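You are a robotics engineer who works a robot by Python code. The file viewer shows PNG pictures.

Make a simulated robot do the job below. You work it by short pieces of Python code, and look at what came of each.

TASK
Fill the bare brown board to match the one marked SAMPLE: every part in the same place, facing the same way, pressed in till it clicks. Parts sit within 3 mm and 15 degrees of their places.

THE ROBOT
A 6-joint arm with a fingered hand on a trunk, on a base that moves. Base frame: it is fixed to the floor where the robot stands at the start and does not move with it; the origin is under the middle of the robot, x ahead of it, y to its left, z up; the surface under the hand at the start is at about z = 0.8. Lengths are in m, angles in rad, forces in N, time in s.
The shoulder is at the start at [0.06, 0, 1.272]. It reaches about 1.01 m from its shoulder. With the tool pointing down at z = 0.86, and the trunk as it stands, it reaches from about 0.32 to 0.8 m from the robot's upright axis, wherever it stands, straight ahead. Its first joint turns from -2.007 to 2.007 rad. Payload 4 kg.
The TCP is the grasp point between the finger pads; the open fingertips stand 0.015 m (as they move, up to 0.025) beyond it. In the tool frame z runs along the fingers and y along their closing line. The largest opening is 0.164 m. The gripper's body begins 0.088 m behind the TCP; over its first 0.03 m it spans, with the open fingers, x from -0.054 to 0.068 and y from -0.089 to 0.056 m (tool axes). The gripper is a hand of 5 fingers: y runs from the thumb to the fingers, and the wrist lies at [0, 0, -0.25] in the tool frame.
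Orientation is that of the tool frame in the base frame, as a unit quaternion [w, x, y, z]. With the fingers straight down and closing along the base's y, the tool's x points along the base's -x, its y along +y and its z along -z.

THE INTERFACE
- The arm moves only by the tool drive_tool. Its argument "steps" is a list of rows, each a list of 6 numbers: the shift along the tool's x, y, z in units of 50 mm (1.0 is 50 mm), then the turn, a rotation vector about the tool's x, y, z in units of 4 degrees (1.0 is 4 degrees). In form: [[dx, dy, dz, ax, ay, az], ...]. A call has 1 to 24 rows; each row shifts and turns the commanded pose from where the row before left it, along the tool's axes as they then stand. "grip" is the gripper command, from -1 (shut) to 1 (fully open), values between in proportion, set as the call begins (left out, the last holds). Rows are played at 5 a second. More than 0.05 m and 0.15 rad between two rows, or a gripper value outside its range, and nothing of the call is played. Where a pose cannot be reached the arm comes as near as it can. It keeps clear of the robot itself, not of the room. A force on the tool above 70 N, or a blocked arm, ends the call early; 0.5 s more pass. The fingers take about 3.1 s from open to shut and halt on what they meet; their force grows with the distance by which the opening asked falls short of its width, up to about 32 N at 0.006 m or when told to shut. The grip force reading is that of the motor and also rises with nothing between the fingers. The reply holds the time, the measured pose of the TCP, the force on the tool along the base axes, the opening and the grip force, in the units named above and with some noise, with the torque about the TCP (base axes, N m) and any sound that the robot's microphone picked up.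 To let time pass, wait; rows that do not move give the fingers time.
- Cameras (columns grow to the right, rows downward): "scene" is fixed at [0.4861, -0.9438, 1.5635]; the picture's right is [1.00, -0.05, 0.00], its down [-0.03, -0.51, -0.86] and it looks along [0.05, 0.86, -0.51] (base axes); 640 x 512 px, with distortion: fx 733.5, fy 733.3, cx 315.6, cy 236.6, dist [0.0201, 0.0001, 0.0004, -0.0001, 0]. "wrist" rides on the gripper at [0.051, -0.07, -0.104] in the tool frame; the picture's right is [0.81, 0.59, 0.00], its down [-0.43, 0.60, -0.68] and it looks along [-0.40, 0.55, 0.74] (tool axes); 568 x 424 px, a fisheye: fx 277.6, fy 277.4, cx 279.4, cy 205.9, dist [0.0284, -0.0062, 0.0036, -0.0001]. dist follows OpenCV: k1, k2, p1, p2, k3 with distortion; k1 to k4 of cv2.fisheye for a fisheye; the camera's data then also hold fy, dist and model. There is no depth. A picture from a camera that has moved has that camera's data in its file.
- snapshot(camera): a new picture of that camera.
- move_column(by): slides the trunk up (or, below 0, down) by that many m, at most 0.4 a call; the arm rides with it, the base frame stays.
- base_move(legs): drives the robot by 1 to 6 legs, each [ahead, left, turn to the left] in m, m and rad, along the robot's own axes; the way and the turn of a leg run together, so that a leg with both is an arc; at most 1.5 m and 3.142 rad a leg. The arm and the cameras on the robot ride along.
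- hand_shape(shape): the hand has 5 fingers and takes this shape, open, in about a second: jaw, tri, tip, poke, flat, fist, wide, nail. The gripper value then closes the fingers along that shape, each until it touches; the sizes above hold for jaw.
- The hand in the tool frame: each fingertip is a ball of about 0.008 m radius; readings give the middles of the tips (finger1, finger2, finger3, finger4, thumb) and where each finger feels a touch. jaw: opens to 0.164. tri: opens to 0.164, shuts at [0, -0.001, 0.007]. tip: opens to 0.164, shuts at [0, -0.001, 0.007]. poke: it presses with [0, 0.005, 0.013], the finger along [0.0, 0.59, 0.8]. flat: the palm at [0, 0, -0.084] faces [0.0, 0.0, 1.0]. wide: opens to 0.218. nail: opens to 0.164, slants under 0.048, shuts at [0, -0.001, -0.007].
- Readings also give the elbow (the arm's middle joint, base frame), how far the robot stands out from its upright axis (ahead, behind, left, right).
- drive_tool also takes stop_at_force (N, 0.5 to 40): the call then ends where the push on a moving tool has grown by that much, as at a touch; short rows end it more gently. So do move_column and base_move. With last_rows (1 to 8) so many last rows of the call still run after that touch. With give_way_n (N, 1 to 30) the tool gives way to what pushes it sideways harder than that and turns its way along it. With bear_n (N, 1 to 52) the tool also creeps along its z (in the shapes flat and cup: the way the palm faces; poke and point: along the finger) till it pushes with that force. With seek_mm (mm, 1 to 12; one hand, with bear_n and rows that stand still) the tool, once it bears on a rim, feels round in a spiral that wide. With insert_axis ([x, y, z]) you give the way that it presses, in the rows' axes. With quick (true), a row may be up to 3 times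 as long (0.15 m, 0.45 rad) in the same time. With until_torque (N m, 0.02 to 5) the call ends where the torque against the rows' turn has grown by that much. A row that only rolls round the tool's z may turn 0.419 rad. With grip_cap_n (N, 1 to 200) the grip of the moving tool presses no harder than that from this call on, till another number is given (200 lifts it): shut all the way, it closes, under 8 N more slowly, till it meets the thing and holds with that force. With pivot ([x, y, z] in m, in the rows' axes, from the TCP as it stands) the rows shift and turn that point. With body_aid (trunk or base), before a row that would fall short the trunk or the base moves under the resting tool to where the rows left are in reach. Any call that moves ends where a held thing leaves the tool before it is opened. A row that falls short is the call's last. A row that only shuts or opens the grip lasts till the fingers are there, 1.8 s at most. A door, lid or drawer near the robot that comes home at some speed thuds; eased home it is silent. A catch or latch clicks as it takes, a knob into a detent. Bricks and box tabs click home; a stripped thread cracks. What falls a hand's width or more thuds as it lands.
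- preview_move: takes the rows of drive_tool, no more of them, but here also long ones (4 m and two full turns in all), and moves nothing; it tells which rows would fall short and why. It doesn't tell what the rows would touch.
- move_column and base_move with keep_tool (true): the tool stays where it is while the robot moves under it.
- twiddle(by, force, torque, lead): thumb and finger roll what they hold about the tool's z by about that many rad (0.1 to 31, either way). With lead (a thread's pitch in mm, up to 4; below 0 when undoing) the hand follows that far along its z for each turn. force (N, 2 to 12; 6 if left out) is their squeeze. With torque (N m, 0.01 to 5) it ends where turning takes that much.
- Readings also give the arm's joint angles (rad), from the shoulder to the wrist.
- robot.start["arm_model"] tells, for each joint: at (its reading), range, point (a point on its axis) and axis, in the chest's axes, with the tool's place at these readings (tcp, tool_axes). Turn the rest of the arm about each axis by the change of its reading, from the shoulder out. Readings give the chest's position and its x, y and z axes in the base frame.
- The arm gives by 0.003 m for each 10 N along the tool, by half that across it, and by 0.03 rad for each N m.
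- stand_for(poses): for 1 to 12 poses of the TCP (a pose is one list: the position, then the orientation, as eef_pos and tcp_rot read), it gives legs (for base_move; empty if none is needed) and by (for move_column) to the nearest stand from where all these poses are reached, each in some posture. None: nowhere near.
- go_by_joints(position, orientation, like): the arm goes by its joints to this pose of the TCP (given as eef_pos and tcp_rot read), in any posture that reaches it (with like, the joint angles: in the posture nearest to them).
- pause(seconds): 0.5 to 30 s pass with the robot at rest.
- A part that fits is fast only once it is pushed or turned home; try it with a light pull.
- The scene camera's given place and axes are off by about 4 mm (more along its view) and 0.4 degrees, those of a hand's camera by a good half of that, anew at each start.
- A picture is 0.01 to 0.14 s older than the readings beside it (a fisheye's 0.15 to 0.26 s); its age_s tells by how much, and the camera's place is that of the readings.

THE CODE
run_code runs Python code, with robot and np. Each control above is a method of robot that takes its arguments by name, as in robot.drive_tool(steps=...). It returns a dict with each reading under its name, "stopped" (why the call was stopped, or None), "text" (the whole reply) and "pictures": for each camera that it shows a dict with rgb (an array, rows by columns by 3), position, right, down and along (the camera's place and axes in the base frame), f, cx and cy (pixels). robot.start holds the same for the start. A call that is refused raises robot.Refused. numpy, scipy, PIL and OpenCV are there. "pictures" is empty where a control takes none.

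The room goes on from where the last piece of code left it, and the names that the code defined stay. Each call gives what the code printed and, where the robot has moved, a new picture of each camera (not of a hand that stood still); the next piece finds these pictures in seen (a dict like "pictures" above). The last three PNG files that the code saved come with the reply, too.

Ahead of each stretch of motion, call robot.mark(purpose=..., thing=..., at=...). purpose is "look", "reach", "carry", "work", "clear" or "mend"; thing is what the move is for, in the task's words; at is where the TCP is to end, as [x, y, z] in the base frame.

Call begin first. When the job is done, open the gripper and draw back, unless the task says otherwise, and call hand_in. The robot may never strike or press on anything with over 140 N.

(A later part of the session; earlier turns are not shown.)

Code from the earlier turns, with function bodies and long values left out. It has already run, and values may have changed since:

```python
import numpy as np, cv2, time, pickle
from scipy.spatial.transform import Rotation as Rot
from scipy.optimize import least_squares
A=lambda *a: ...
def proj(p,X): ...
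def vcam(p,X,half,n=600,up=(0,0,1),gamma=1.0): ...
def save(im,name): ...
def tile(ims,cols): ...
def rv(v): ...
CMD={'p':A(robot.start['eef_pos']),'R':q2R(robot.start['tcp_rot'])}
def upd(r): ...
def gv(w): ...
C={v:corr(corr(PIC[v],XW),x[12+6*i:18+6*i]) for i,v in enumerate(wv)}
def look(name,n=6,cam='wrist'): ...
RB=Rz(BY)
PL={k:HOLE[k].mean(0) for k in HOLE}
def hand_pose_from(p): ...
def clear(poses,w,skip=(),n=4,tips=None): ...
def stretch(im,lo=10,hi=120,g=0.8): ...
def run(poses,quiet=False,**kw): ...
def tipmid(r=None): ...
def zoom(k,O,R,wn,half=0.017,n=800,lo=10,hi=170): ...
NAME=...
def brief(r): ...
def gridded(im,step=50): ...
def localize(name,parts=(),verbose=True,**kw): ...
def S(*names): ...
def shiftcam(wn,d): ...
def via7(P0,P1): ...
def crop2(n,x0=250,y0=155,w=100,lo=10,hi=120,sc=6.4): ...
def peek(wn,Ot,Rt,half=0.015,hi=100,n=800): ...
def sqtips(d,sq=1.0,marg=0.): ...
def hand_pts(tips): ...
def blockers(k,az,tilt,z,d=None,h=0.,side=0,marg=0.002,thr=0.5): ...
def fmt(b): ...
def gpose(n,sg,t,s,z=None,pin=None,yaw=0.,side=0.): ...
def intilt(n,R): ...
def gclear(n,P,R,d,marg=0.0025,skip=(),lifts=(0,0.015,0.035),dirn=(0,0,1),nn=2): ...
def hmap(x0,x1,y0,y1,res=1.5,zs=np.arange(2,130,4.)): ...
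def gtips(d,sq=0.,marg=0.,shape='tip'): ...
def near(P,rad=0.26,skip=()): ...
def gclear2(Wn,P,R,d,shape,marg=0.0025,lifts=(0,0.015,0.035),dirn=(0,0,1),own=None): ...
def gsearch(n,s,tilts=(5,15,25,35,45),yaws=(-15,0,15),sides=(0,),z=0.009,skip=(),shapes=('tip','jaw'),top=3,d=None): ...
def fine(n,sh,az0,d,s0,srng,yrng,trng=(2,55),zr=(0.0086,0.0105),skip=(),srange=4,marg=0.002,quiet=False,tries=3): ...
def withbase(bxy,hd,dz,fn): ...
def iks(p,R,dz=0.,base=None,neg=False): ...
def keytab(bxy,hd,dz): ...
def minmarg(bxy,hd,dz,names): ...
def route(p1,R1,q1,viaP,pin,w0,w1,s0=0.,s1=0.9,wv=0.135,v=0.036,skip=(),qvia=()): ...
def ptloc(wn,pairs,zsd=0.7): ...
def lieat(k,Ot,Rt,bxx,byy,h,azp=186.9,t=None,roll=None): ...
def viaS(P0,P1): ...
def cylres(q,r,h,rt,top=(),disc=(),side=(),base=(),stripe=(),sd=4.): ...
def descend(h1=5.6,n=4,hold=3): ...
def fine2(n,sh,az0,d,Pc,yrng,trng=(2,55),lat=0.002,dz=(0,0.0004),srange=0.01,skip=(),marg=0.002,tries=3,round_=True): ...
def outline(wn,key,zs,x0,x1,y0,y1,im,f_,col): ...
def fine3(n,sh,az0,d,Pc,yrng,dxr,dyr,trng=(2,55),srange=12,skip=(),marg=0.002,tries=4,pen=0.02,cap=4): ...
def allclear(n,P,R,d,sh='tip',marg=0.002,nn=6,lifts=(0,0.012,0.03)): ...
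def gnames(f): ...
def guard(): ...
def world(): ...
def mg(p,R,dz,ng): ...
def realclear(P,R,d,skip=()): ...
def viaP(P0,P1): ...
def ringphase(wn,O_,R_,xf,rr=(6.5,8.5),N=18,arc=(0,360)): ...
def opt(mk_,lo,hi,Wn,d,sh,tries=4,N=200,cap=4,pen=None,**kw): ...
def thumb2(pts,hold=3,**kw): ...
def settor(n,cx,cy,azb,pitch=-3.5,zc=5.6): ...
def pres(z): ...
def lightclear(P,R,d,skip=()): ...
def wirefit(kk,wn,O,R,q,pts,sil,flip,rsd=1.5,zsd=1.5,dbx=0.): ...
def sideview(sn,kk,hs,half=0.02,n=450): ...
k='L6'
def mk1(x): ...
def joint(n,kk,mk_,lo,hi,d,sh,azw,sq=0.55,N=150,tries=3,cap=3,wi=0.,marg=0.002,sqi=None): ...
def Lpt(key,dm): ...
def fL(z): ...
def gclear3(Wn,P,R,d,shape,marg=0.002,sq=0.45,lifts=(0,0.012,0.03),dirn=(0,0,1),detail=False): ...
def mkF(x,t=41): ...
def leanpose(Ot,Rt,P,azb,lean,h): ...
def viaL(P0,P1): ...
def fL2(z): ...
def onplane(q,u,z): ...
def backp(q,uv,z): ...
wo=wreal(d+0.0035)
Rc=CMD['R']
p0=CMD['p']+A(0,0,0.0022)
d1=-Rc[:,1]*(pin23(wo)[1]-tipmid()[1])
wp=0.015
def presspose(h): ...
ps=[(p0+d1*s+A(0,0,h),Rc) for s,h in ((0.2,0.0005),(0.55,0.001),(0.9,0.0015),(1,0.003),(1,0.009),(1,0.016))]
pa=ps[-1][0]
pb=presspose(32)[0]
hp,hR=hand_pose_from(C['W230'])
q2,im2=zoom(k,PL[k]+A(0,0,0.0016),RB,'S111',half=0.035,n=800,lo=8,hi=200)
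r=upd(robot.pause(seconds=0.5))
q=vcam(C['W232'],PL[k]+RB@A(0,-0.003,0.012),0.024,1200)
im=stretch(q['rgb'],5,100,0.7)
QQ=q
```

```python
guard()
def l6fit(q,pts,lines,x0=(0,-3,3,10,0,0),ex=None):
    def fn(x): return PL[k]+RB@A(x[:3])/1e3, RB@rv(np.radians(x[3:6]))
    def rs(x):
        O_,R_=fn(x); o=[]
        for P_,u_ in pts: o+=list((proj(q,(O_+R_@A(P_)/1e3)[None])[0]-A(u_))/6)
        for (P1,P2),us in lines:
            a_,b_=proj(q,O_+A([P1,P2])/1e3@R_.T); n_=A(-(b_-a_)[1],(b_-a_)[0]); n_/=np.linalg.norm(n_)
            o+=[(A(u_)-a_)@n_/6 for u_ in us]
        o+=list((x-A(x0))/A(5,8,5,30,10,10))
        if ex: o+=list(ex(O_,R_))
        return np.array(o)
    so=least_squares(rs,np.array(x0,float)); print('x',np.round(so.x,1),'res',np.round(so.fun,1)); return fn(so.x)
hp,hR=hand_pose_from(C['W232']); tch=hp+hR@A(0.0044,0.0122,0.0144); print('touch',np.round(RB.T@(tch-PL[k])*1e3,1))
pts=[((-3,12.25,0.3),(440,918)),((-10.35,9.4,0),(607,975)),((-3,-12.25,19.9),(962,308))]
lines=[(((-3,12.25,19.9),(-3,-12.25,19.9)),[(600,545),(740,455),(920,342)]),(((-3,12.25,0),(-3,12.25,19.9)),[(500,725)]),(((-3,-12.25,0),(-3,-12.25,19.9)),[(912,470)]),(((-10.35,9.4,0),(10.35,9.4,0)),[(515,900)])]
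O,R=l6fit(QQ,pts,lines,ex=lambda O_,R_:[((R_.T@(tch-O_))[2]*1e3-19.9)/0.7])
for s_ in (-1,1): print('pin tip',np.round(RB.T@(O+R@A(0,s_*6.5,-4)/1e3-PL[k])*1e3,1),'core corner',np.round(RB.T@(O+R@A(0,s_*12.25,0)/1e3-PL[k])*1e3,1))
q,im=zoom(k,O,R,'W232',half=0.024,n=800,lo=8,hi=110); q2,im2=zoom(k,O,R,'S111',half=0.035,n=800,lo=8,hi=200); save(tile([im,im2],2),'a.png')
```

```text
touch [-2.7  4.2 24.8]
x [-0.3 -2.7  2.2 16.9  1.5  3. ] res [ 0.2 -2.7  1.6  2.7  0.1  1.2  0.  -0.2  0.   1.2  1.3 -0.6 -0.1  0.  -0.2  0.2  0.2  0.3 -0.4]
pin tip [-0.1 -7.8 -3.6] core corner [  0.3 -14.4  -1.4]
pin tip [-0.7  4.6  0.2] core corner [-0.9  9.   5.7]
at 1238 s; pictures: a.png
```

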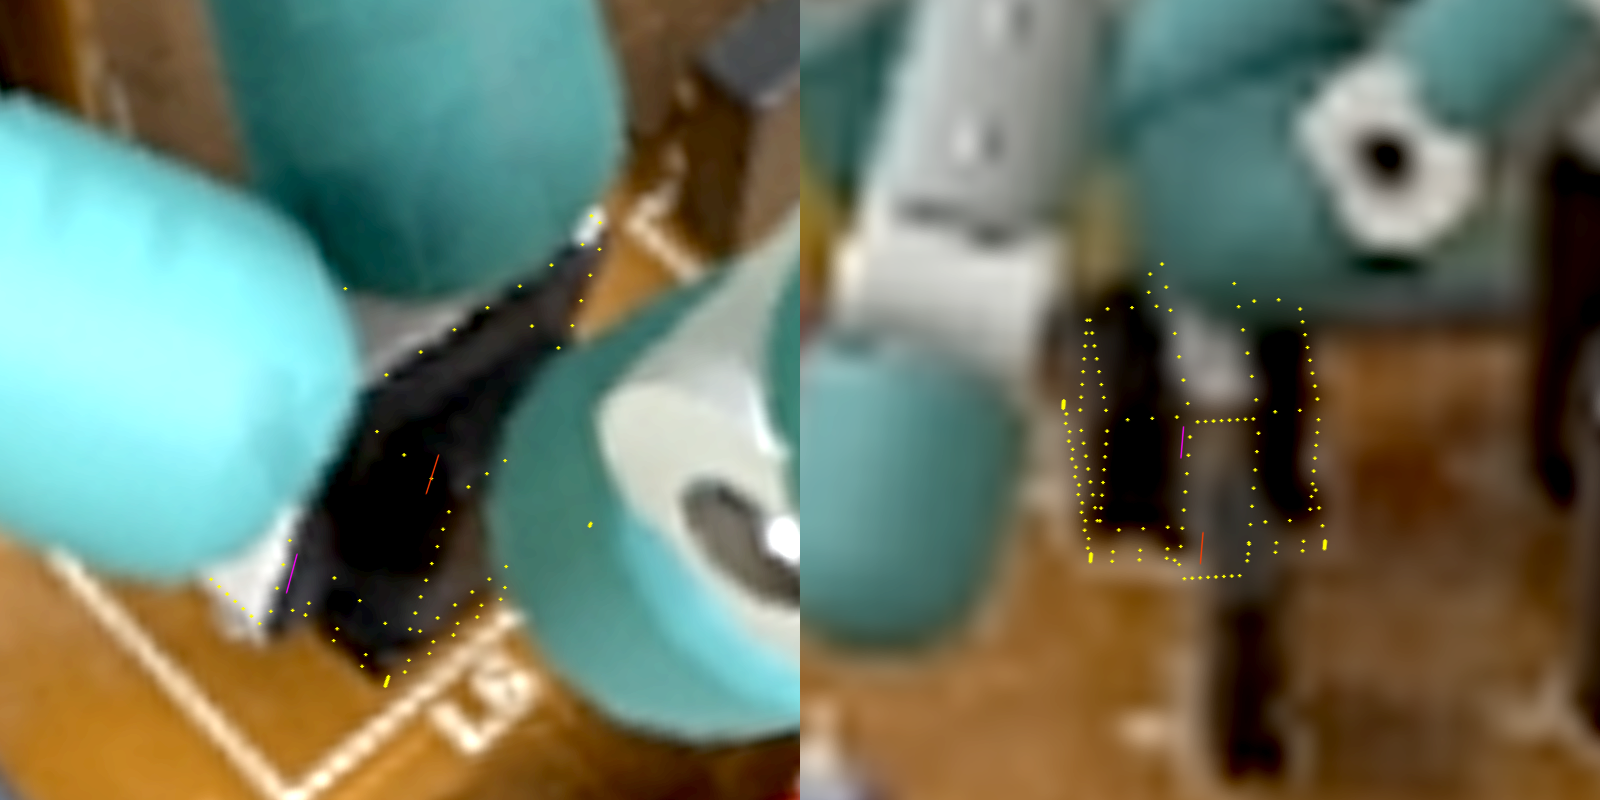

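```python
guard()
pc,Rc=CMD['p'].copy(),CMD['R']
ps=[(pc+RB@A(0,y_,z_)/1e3,Rc) for y_,z_ in ((0.8,0.0),(1.8,0.0),(3.0,0.3),(4.0,1.0),(4.0,2.0))]
robot.mark(purpose='mend',thing=NAME[k],at=list(ps[-1][0]))
r=run(ps+[ps[-1]]*3); print(r.get('touch'),r.get('heard'))
look('W233',8); localize('W233',[(k,PL[k]+A(0,0,0.0016),RB)]); look('S112',8,'scene')
q,im=zoom(k,PL[k]+A(0,0,0.0016),RB,'W233',half=0.024,n=800,lo=8,hi=110); q2,im2=zoom(k,PL[k]+A(0,0,0.0016),RB,'S112',half=0.035,n=800,lo=8,hi=200); save(tile([im,im2],2),'a.png')
```

```text
t 1240.1 p [0.4303 0.3537 0.8882] err [-0.1 -1.1  0.2] rot [-0.3 -0.1  0. ] F [-0.19, 0.14, 0.57] w 0.0143 gf 0.0   
None None
localize n 5 ['C19', 'F17', 'K18'] shift mm [0.69 1.02 0.5 ] rot mrad [-1.1  1.3 -0.5] px med 0.02 max 0.08
at 1240 s; pictures: scene, wrist, a.png
```

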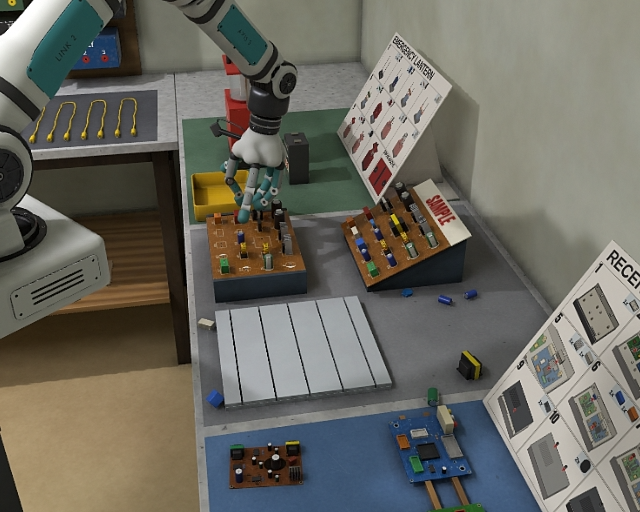

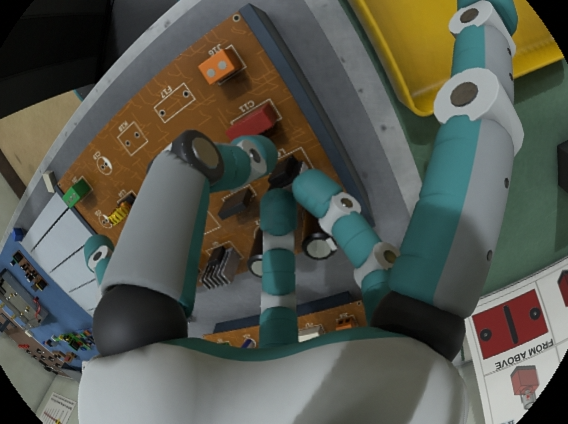

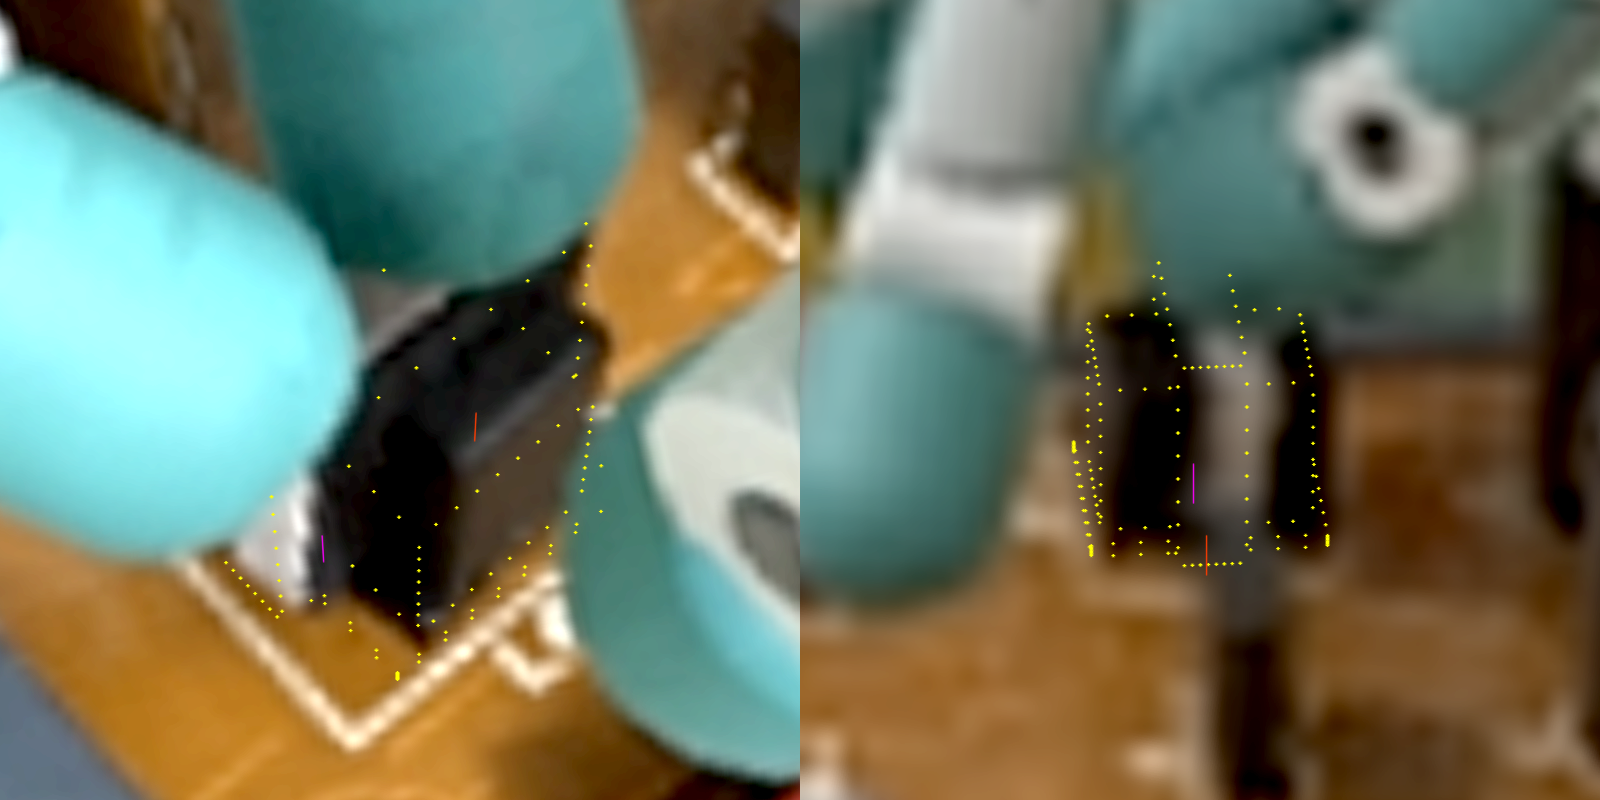

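```python
guard()
look('W234',12); localize('W234',[(k,PL[k]+A(0,0,0.0016),RB)])
q=vcam(C['W234'],PL[k]+RB@A(0,-0.001,0.012),0.024,1200); im=stretch(q['rgb'],5,90,0.7); QQ=q
hp,hR=hand_pose_from(C['W234']); print('tips',np.round(((hp+A(r['fingertips'])@hR.T)-PL[k])@RB*1e3,1).tolist())
save(gridded(im),'a.png')
```

```text
localize n 5 ['C19', 'F17', 'K18'] shift mm [0.69 1.03 0.5 ] rot mrad [-1.2  1.2 -0.5] px med 0.01 max 0.07 
tips [[-51.7, 114.1, 62.1], [-0.9, 13.8, 34.6], [0.0, -4.4, 34.4], [-35.4, -110.7, 63.9], [-27.0, 2.2, 40.8]]
at 1240 s; pictures: a.png
```

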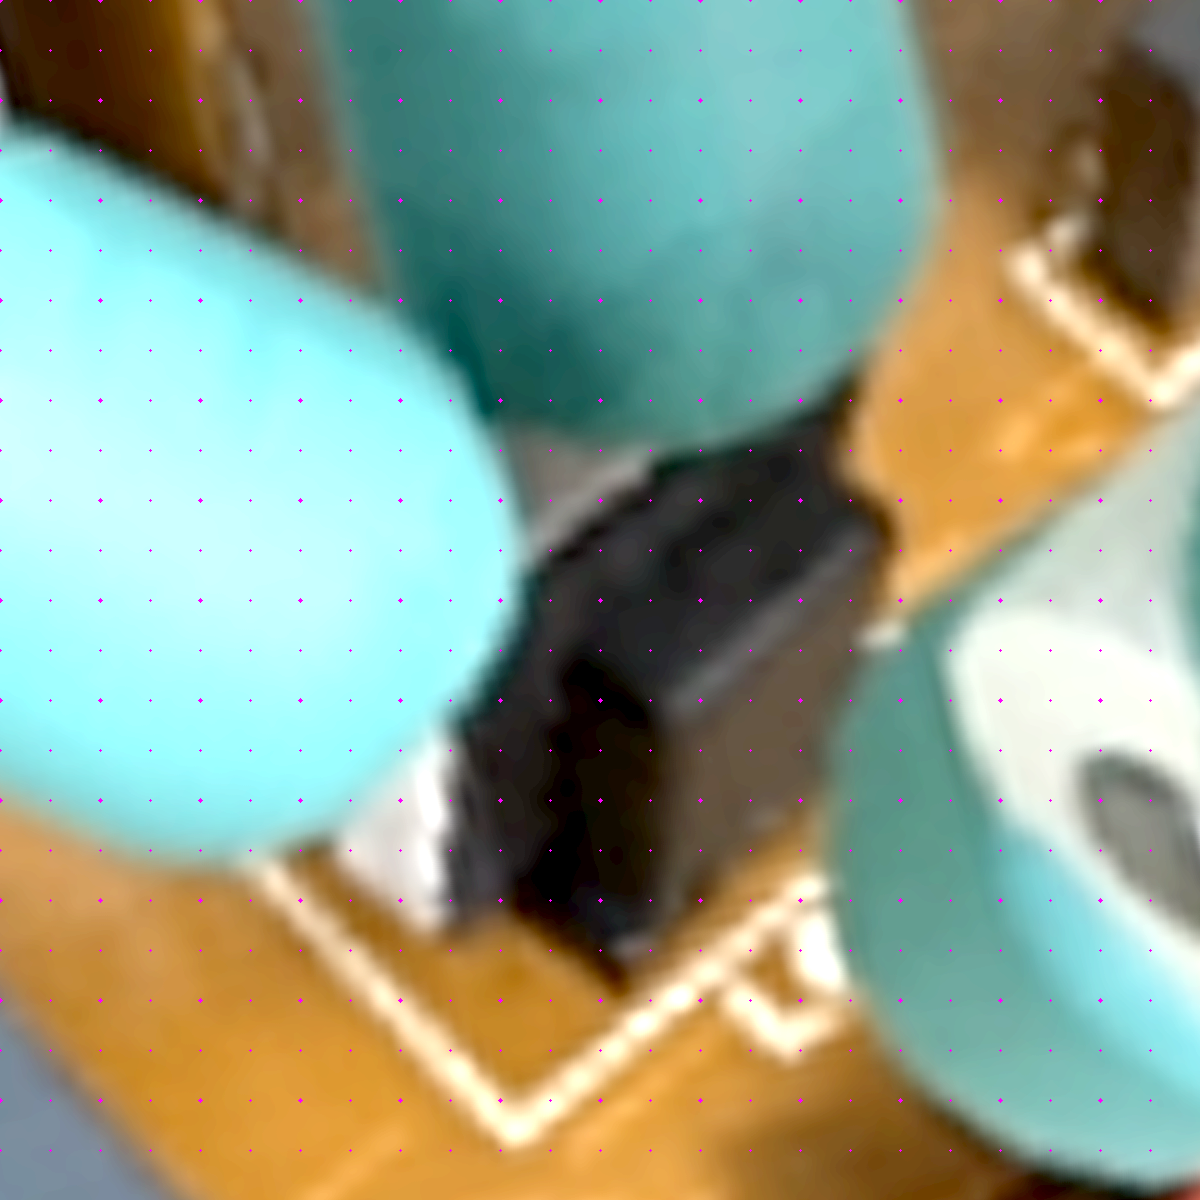

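```python
guard()
pts=[((-3,12.25,0.0),(437,938)),((-10.35,9.4,0),(622,990)),((-9.3,6.8,15),(668,712)),((-9.3,-6.8,15),(885,528))]
lines=[(((-3,12.25,19.9),(-3,-12.25,19.9)),[(535,565),(650,475)]),(((-3,12.25,0),(-3,12.25,19.9)),[(450,750)]),(((-3,-12.25,0),(-3,-12.25,19.9)),[(855,390),(835,455)]),(((-10.35,9.4,0),(10.35,9.4,0)),[(512,905)]),(((-3,12.25,0),(3,12.25,0)),[(335,855)]),(((-10.35,9.4,0),(-10.35,-9.4,0)),[(700,905),(810,820)])]
print('silk',np.round((backp(QQ,[(517,1135),(260,872),(815,885)],PL[k][2])-PL[k])@RB*1e3,2).tolist())
for zp in (0,-1,-2):
    O,R=l6fit(QQ,pts,lines,x0=(0,-1,3,5,0,0),ex=lambda O_,R_:[((O_+R_@A(0,6.5,-4)/1e3-PL[k])[2]*1e3-zp)/0.2])
    for s_ in (-1,1): print('   pin tip',np.round(RB.T@(O+R@A(0,s_*6.5,-4)/1e3-PL[k])*1e3,1),'core corner',np.round(RB.T@(O+R@A(0,s_*12.25,0)/1e3-PL[k])*1e3,1))
    if zp==0: O0_,R0_=O,R
q,im=zoom(k,O0_,R0_,'W234',half=0.024,n=800,lo=8,hi=110); q2,im2=zoom(k,O0_,R0_,'S112',half=0.035,n=800,lo=8,hi=200); save(tile([im,im2],2),'a.png')
```

```text
silk [[-11.23, 13.67, 0.0], [4.7, 13.88, 0.0], [-11.3, -2.9, 0.0]]
x [ 0.3 -0.   2.7 10.   3.9  6.7] res [-0.5 -1.  -0.6  0.8  0.8  1.4  1.8 -1.7  0.   1.1  0.4  0.7 -0.7  1.1  0.  -1.5  0.9  0.1  0.1 -0.1  0.2  0.4  0.7 -0.4]
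   pin tip [ 0.7 -5.7 -2.4] core corner [  1.7 -12.    0.6]
   pin tip [-0.7  7.  -0.1] core corner [-1.  12.   4.9]
x [ 0.6 -0.3  1.7 10.3  4.2  6.6] res [-0.4 -1.  -0.6  0.7  0.7  1.2  1.5 -1.4  0.1  1.   0.2  0.7 -0.6  1.  -0.1 -1.5  0.8  0.1  0.1 -0.3  0.2  0.4  0.7 -0.3]
   pin tip [ 1.  -5.9 -3.4] core corner [  1.9 -12.3  -0.5]
   pin tip [-0.4  6.8 -1.1] core corner [-0.7 11.7  3.9]
x [ 0.9 -0.6  0.7 10.5  4.5  6.5] res [-0.2 -1.1 -0.7  0.6  0.6  1.1  1.2 -1.1  0.1  0.9  0.1  0.8 -0.6  1.  -0.2 -1.5  0.7  0.2  0.1 -0.5  0.2  0.5  0.7 -0.2]
   pin tip [ 1.2 -6.2 -4.5] core corner [  2.2 -12.5  -1.6]
   pin tip [-0.2  6.5 -2. ] core corner [-0.4 11.4  3. ]
at 1240 s; pictures: a.png
```

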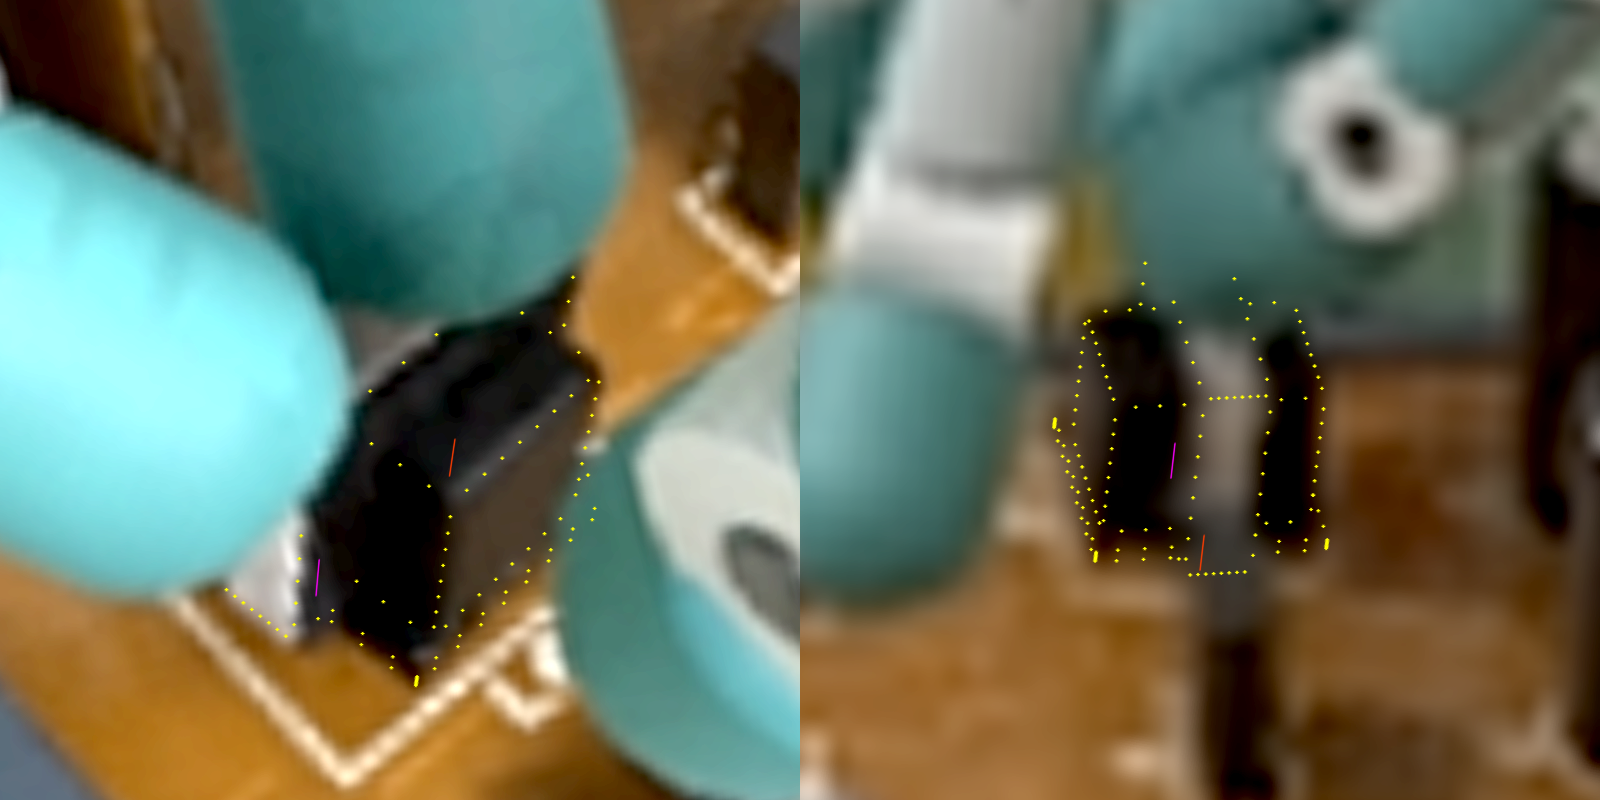

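```python
guard()
hp,hR=hand_pose_from(C['W234']); hoff=hp-CMD['p']; pin_=tipmid(); n_=R0_[:,2]; topc=O0_+n_*0.0199
print(np.round(RB.T@(topc-PL[k])*1e3,1),np.round(hoff*1e3,1),np.round(pin_*1e3,1))
Rc=CMD['R']; Pn=CMD['p']+hoff+Rc@pin_
Rn=rv(RB@A(0,0,np.radians(4)))@rv(RB@A(np.radians(8.5),0,0))@Rc
def hpose(P,R_): return (P-R_@pin_-hoff,R_)
Pg=topc+n_*0.0088
ps=[]
for u in (0.3,0.65,1.0):
    Ru=rv(Rot.from_matrix(Rn@Rc.T).as_rotvec()*u)@Rc; ps.append(hpose(Pn+(Pg+n_*0.0025-Pn)*u+A(0,0,0.0008*np.sin(np.pi*u)),Ru))
T_=A(r['fingertips'])
for p_,R_ in ps: print(np.round((p_+hoff+T_[[1,2]]@R_.T-PL[k])@RB*1e3,1).tolist())
print(clear([hpose(Pg-A(0,0,0.002),Rn)],0.015,skip=('L6',),n=3))
robot.mark(purpose='mend',thing=NAME[k],at=list(hpose(Pg,Rn)[0]))
r=run(ps+[hpose(Pg+n_*0.0015,Rn)]*2); print(r.get('touch'))
r=run([hpose(Pg+n_*h/1e3,Rn) for h in (1.0,0.5,0,-0.5,-1.0,-1.0,-1.0,-1.0)]); print(r.get('touch'),r['mean force'])
look('W235',8); localize('W235',[(k,O0_,R0_)])
q,im=zoom(k,O0_,R0_,'W235',half=0.024,n=800,lo=8,hi=110); save(im,'a.png')
hp,hR=hand_pose_from(C['W235']); print('tips',np.round(((hp+A(r['fingertips'])@hR.T)-PL[k])@RB*1e3,1).tolist())
```

```text
[ 1.9 -3.4 22.3] [-0.1  0.9  0.6] [ 0.2 12.4  7.1]
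[[-0.1, 10.8, 35.3], [1.1, -7.3, 34.3]]
[[0.8, 7.2, 35.5], [2.5, -10.8, 33.5]]
[[1.7, 3.7, 34.8], [3.8, -14.2, 31.9]]
[(4.7, 'bC2', 'f3.1', 0), (9.4, 'bC1', 'f2.1', 0), (10.9, 'bC11', 'th.0', 0)]
t 1241.6 p [0.4345 0.3416 0.8871] err [-0.6 -1.8  1.4] rot [ 0.1 -0.2 -0.1] F [-0.3, 1.9, 4.7] w 0.015 gf 0.1   {2: [6.2, 13.9, 15.2], 3: [-3.9, 12.2, 15.5]}
[None, [0.0062, 0.0139, 0.0152], [-0.0039, 0.0122, 0.0155], None, None]
t 1243.6 p [0.4352 0.3432 0.886 ] err [ 0.3 -0.6  2.8] rot [ 0.4 -0.4  0. ] F [-0.3, 2.14, 8.66] w 0.0148 gf 0.0   {2: [6.5, 14.9, 16.0], 3: [-3.6, 13.0, 14.3]}
[None, [0.0065, 0.0149, 0.016], [-0.0036, 0.013, 0.0143], None, None] [-0.3, 2.14, 8.66]
localize n 6 ['C15', 'C19', 'F17', 'K18'] shift mm [1.12 0.91 0.26] rot mrad [0.6 2.5 1.4] px med 0.06 max 0.29 
tips [[-53.9, 95.7, 78.0], [3.9, 6.4, 36.4], [5.7, -13.4, 33.6], [-23.4, -124.4, 43.1], [-21.8, -9.5, 39.5]]
at 1244 s; pictures: scene, wrist, a.png
```

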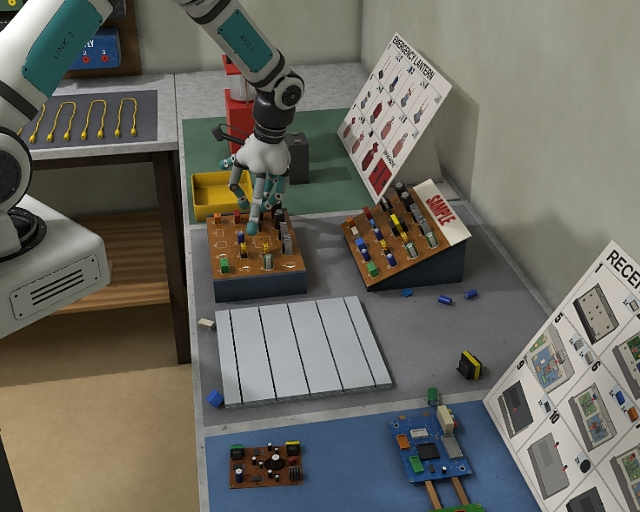

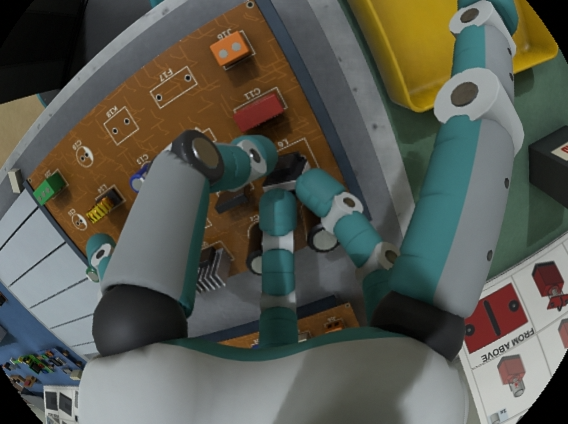

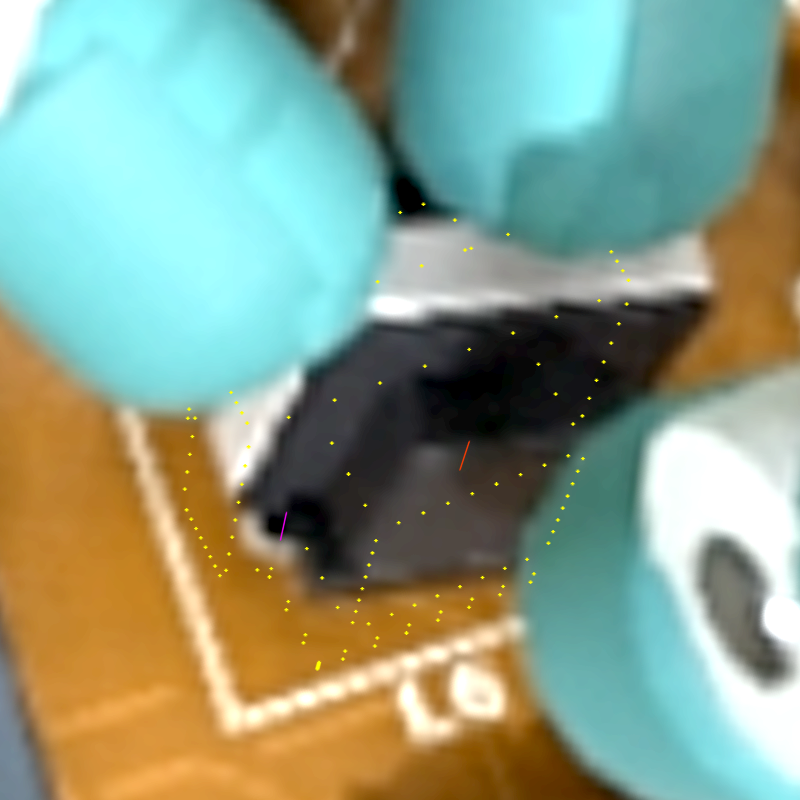

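```python
guard()
look('W236',12); localize('W236',[(k,O0_,R0_)]); look('S113',8,'scene')
q=vcam(C['W236'],PL[k]+RB@A(0,-0.004,0.012),0.026,1200); im=stretch(q['rgb'],5,110,0.7); QQ=q
hp,hR=hand_pose_from(C['W236']); print('touch',np.round(((hp+A([t for t in r['touch'] if t])@hR.T)-PL[k])@RB*1e3,1).tolist())
q2=vcam(C['S113'],PL[k]+RB@A(0,-0.004,0.012),0.035,600)
save(gridded(im),'a.png'); save(stretch(q2['rgb'],8,200,0.75),'b.png')
```

```text
localize n 6 ['C15', 'C19', 'F17', 'K18'] shift mm [1.13 0.91 0.27] rot mrad [0.6 2.4 1.4] px med 0.06 max 0.29 
touch [[4.1, 3.3, 25.7], [4.0, -7.1, 26.2]]
at 1244 s; pictures: a.png, b.png
```

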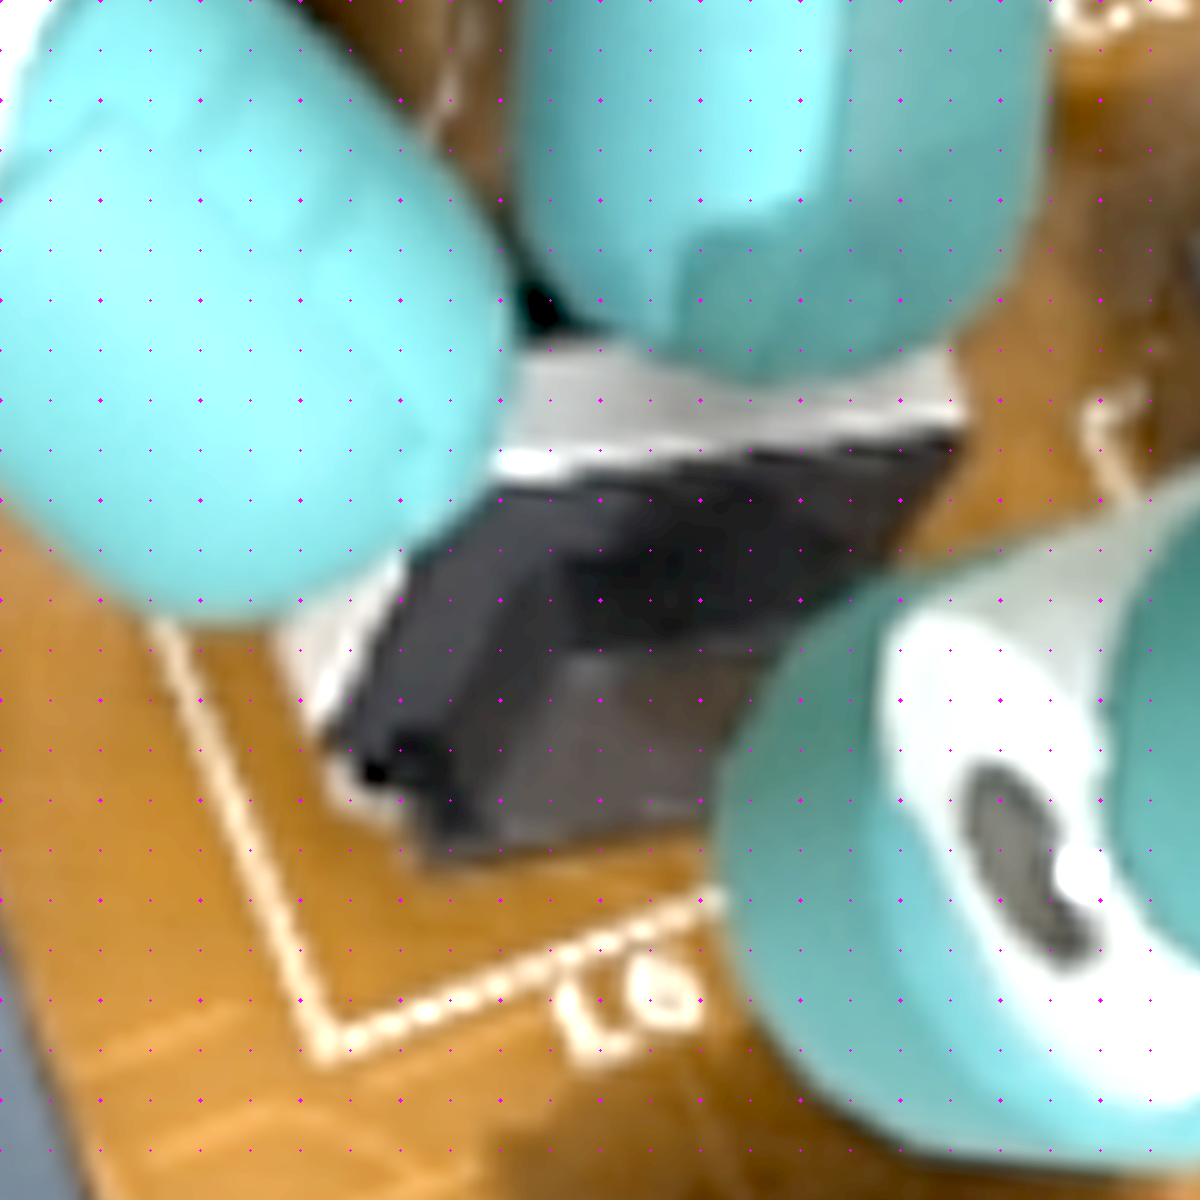

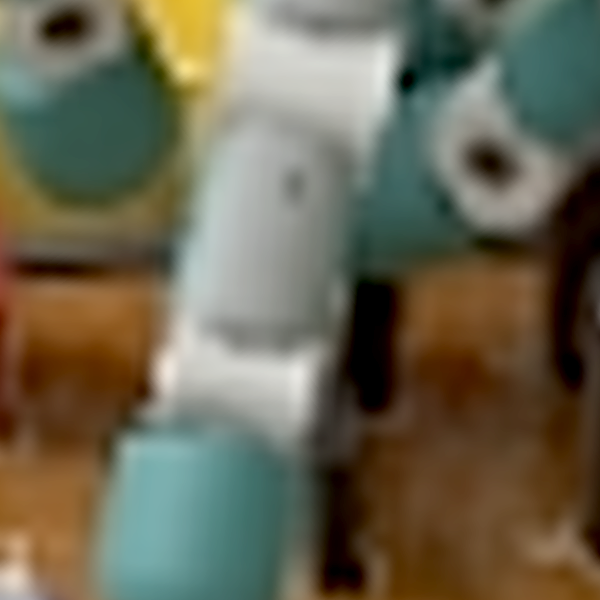

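```python
guard()
pts=[((-3,12.25,0.0),(318,742)),((-10.35,9.4,0),(428,872)),((-9.3,6.8,15),(560,655)),((-3,-12.25,19.9),(968,420))]
lines=[(((-3,12.25,19.9),(-3,-12.25,19.9)),[(520,480),(800,442)]),(((3,12.25,19.9),(3,-12.25,19.9)),[(560,342)]),(((-3,12.25,0),(-3,12.25,19.9)),[(410,570)]),(((-3,-12.25,0),(-3,-12.25,19.9)),[(900,545)]),(((-3,12.25,0),(3,12.25,0)),[(275,635)]),(((-10.35,9.4,0),(-10.35,-9.4,0)),[(700,830)]),(((-9.3,6.8,15),(-9.3,-6.8,15)),[(760,635)]),(((-3,-12.25,19.9),(3,-12.25,19.9)),[(948,345)])]
print('silk',np.round((backp(QQ,[(327,1052),(162,630),(712,900),(378,772)],PL[k][2])-PL[k])@RB*1e3,2).tolist())
for zp in (0,2,4):
    O,R=l6fit(QQ,pts,lines,x0=(0,-3,3,15,0,-5),ex=lambda O_,R_:[((O_+R_@A(0,6.5,-4)/1e3-PL[k])[2]*1e3-zp)/0.2])
    for s_ in (-1,1): print('   pin tip',np.round(RB.T@(O+R@A(0,s_*6.5,-4)/1e3-PL[k])*1e3,1),'core corner',np.round(RB.T@(O+R@A(0,s_*12.25,0)/1e3-PL[k])*1e3,1),'top',np.round(RB.T@(O+R@A(0,s_*12.25,19.9)/1e3-PL[k])*1e3,1))
    if zp==2: O0_,R0_=O,R
q,im=zoom(k,O0_,R0_,'W236',half=0.024,n=800,lo=8,hi=110); q2,im2=zoom(k,O0_,R0_,'S113',half=0.035,n=800,lo=8,hi=200); save(tile([im,im2],2),'a.png')
```

```text
silk [[-11.2, 13.61, 0.0], [10.59, 13.69, 0.0], [-11.07, -5.04, 0.0], [0.3, 6.83, 0.0]]
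x [ 2.2 -2.7  1.6 20.   6.8 -5.1] res [ 0.9 -0.7  0.5 -0.   2.2  1.  -0.5  0.9  1.4 -0.1 -0.7  2.   1.2 -2.4 -0.3 -0.4  2.7  0.4  0.  -0.3  0.2  0.7 -0.   0.5]
   pin tip [ 1.1 -7.4 -4.3] core corner [  0.9 -14.2  -2.5] top [  2.9 -21.1  16.1]
   pin tip [2.5 4.8 0.1] core corner [3.6 8.8 5.8] top [ 5.5  1.9 24.3]
x [ 1.7 -2.5  3.6 19.9  6.1 -4.8] res [ 0.4 -0.6  0.2  0.4  2.2  1.4  0.2  0.4  1.3  0.2 -0.3  2.3  1.  -1.8 -0.3 -0.6  1.9  0.3  0.1  0.1  0.2  0.6  0.   0.2]
   pin tip [ 0.7 -7.2 -2.3] core corner [  0.5 -13.9  -0.5] top [  2.2 -20.8  18.1]
   pin tip [2. 5. 2.] core corner [2.9 9.  7.7] top [ 4.7  2.2 26.3]
x [ 1.1 -2.2  5.6 19.7  5.5 -4.5] res [-0.2 -0.5 -0.1  0.8  2.2  1.9  1.  -0.2  1.1  0.4  0.1  2.6  0.9 -1.2 -0.3 -0.8  1.   0.2  0.1  0.5  0.2  0.5  0.  -0.2]
   pin tip [ 0.2 -6.9 -0.4] core corner [ -0.  -13.7   1.5] top [  1.6 -20.5  20.1]
   pin tip [1.4 5.3 4. ] core corner [2.3 9.3 9.6] top [ 3.9  2.5 28.3]
at 1244 s; pictures: a.png
```

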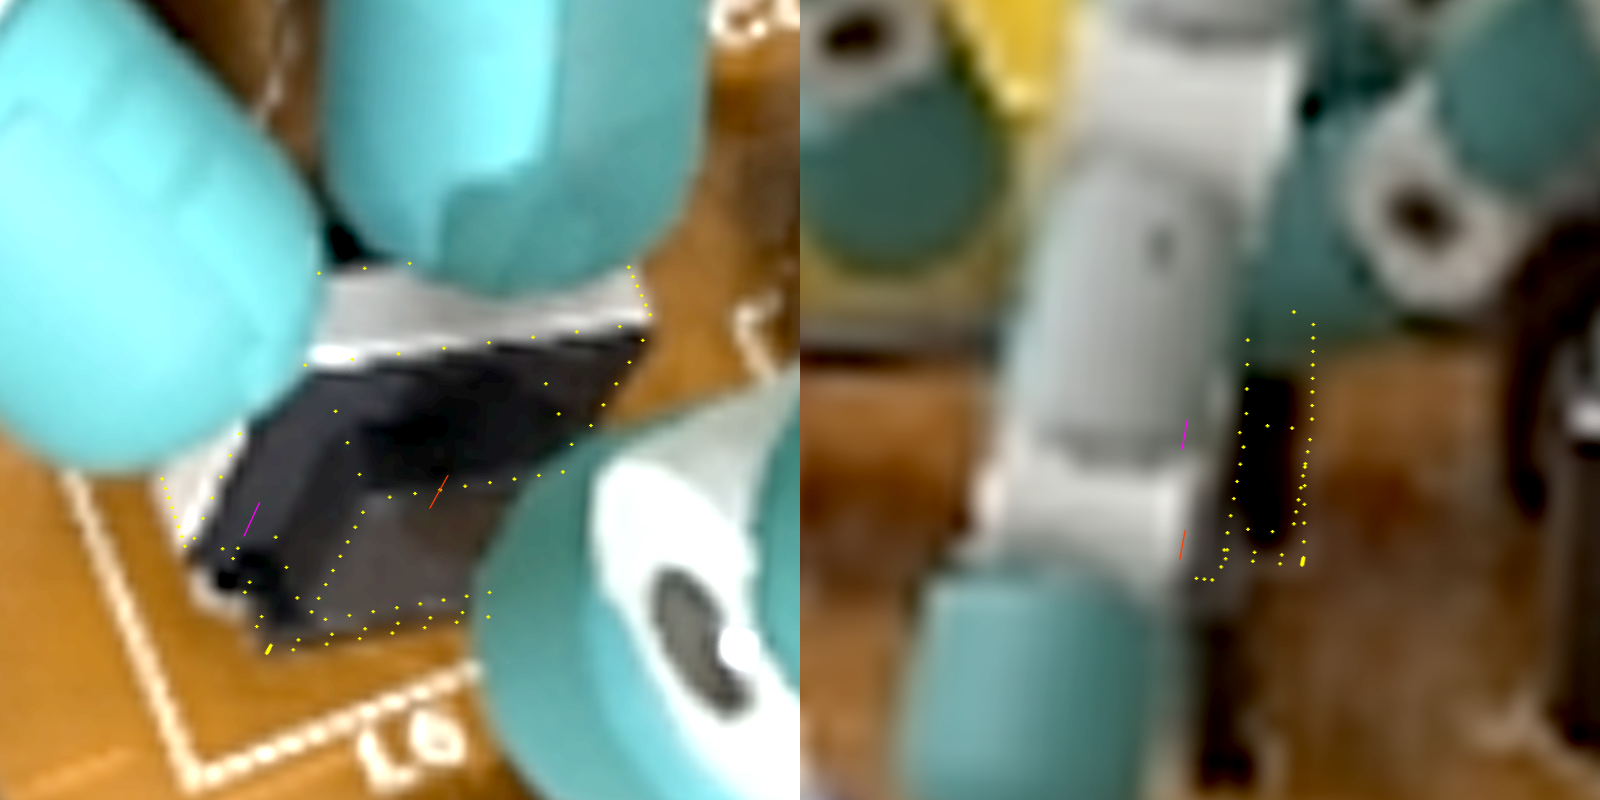

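```python
guard()
piv=PL[k]+RB@A(0.5,-13.8,0)/1e3; hp,hR=hand_pose_from(C['W236'])
pc,Rc=CMD['p'].copy(),CMD['R']; hoff=A(0.0,0.0008,0.0006)
def about(piv,rot,lift,u):
    dR=rv(RB@np.radians(rot)*u); P_=pc+hoff+A(0,0,0.0055)
    return (piv+dR@(P_-piv)-hoff-A(0,0,0.0055)+A(0,0,lift/1e3),dR@Rc)
ps=[about(piv,A(-5.0,-4.5,5.5),l_,u) for u,l_ in ((0.0,1.3),(0.1,2.4),(0.3,2.8),(0.55,2.8),(0.8,2.8),(1,2.8))]
robot.mark(purpose='mend',thing=NAME[k],at=list(ps[-1][0]))
r=run(ps+[ps[-1]]*3); print(r.get('touch'),r['mean force'],r.get('heard'))
look('W237',10); localize('W237',[(k,O0_,R0_)])
q=vcam(C['W237'],PL[k]+RB@A(0,-0.004,0.012),0.026,1200); im=stretch(q['rgb'],5,110,0.7); QQ=q; save(gridded(im),'a.png')
```

```text
t 1245.9 p [0.4297 0.3459 0.8878] err [-0.7 -0.2  3.2] rot [ 0.3 -0.1 -0.1] F [0.19, 1.55, 6.76] w 0.0151 gf 0.1   {2: [5.5, 13.9, 14.8], 3: [-4.1, 14.8, 15.6]}
[None, [0.0055, 0.0139, 0.0148], [-0.0041, 0.0148, 0.0156], None, None] [0.19, 1.55, 6.76] None
localize n 6 ['C19', 'F17', 'K18', 'V12'] shift mm [0.94 0.32 0.5 ] rot mrad [ 3.3  0.3 -3.5] px med 0.07 max 0.19
at 1247 s; pictures: scene, wrist, a.png
```

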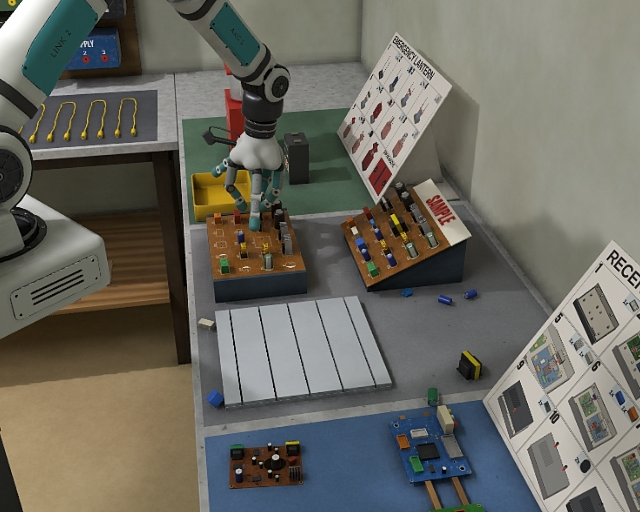

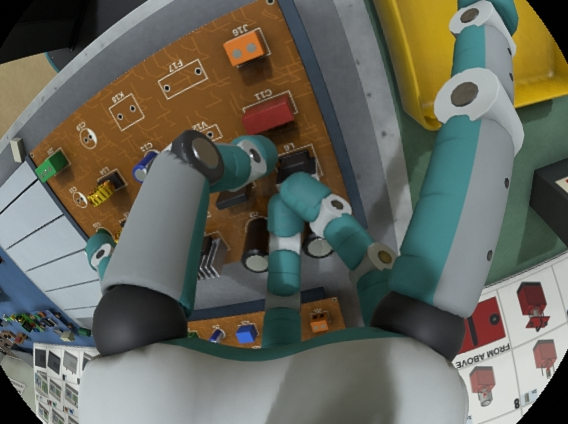

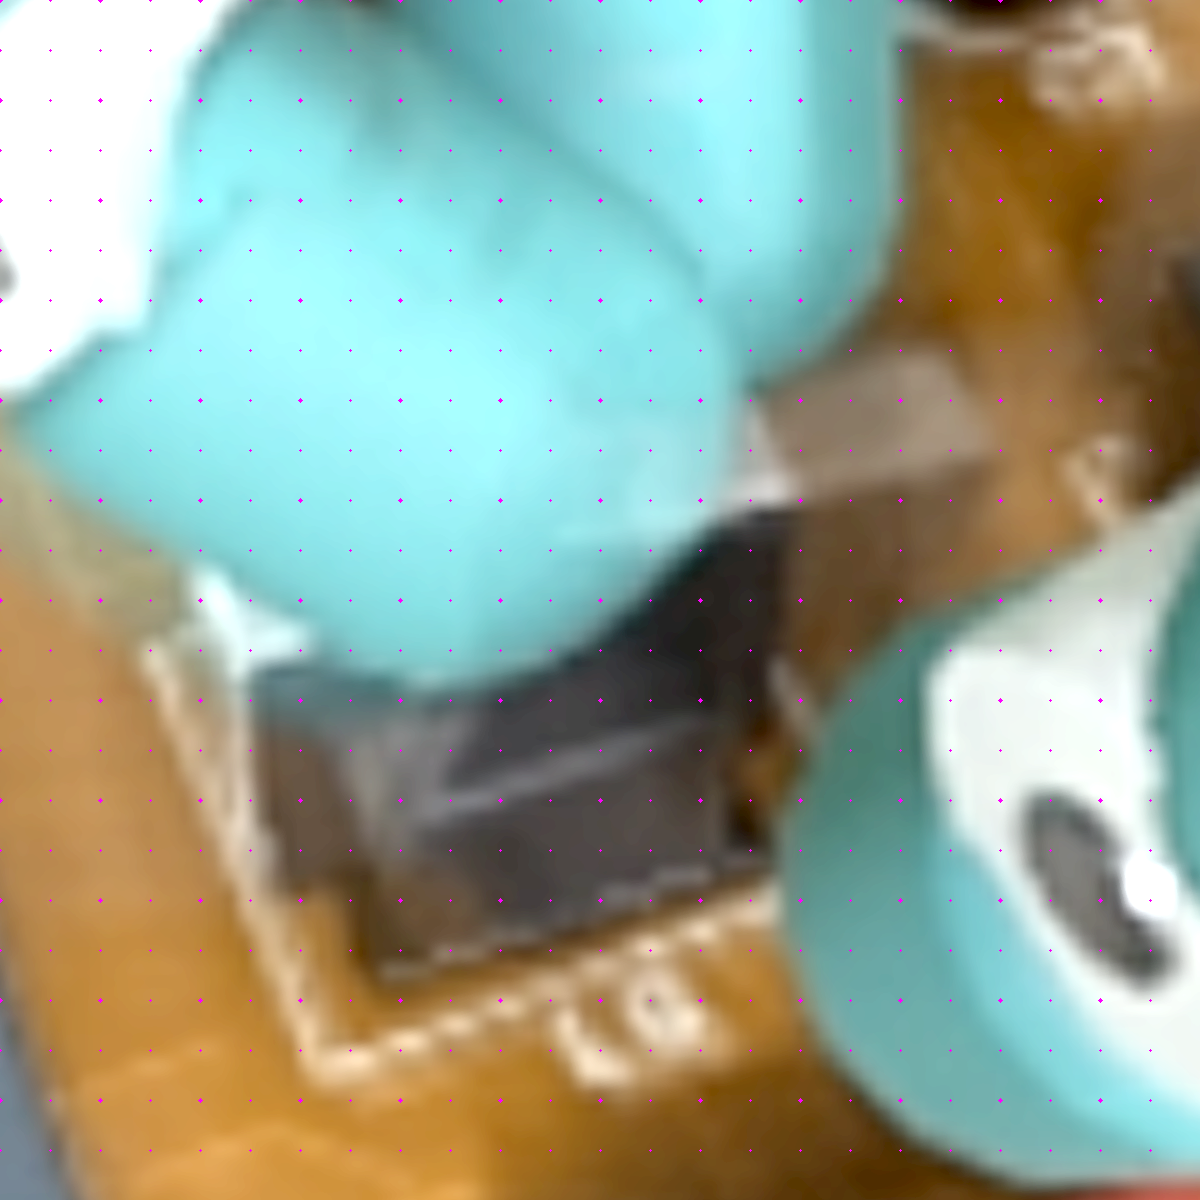

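```python
guard()
r=upd(robot.pause(seconds=0.5)); brief(r); print(r.get('touch'),r['fingertips'],r.get('heard'),r['mean force'])
look('W238',10); localize('W238',[(k,PL[k]+A(0,0,0.0016),RB)]); look('S114',8,'scene')
hp,hR=hand_pose_from(C['W238']); print('tips',np.round(((hp+A(r['fingertips'])@hR.T)-PL[k])@RB*1e3,1).tolist())
q=vcam(C['W238'],PL[k]+RB@A(0,-0.0,0.012),0.026,1200); im=stretch(q['rgb'],5,110,0.7); QQ=q; save(gridded(im),'a.png')
q2,im2=zoom(k,PL[k],RB,'S114',half=0.035,n=700,lo=8,hi=200);q1,im1=zoom(k,PL[k]+RB@A(0.2,0.3,0)/1e3,RB,'W238',half=0.024,n=700,lo=8,hi=110); save(tile([im1,im2],2),'b.png')
```

```text
t 1247.2 p [0.4294 0.3445 0.8845] err [-1.  -1.6 -0.1] rot [-0.   0.1 -0.1] F [0.53, 0.33, 0.74] w 0.0151 gf 0.1   
None [[0.1127, -0.036, -0.0117], [0.0081, 0.0121, 0.0051], [-0.009, 0.0126, 0.0053], [-0.1122, -0.0363, -0.0095], [-0.0004, -0.015, 0.0067]] None [0.53, 0.33, 0.74]
localize n 6 ['C19', 'F17', 'K18', 'V12'] shift mm [0.26 0.57 0.92] rot mrad [ 1.7  1.2 -0. ] px med 0.03 max 0.13 
tips [[-71.2, 94.8, 61.8], [-2.7, 5.1, 33.5], [1.8, -11.3, 32.4], [-18.2, -123.4, 49.8], [-26.9, -9.7, 35.5]]
at 1247 s; pictures: scene, wrist, a.png, b.png
```

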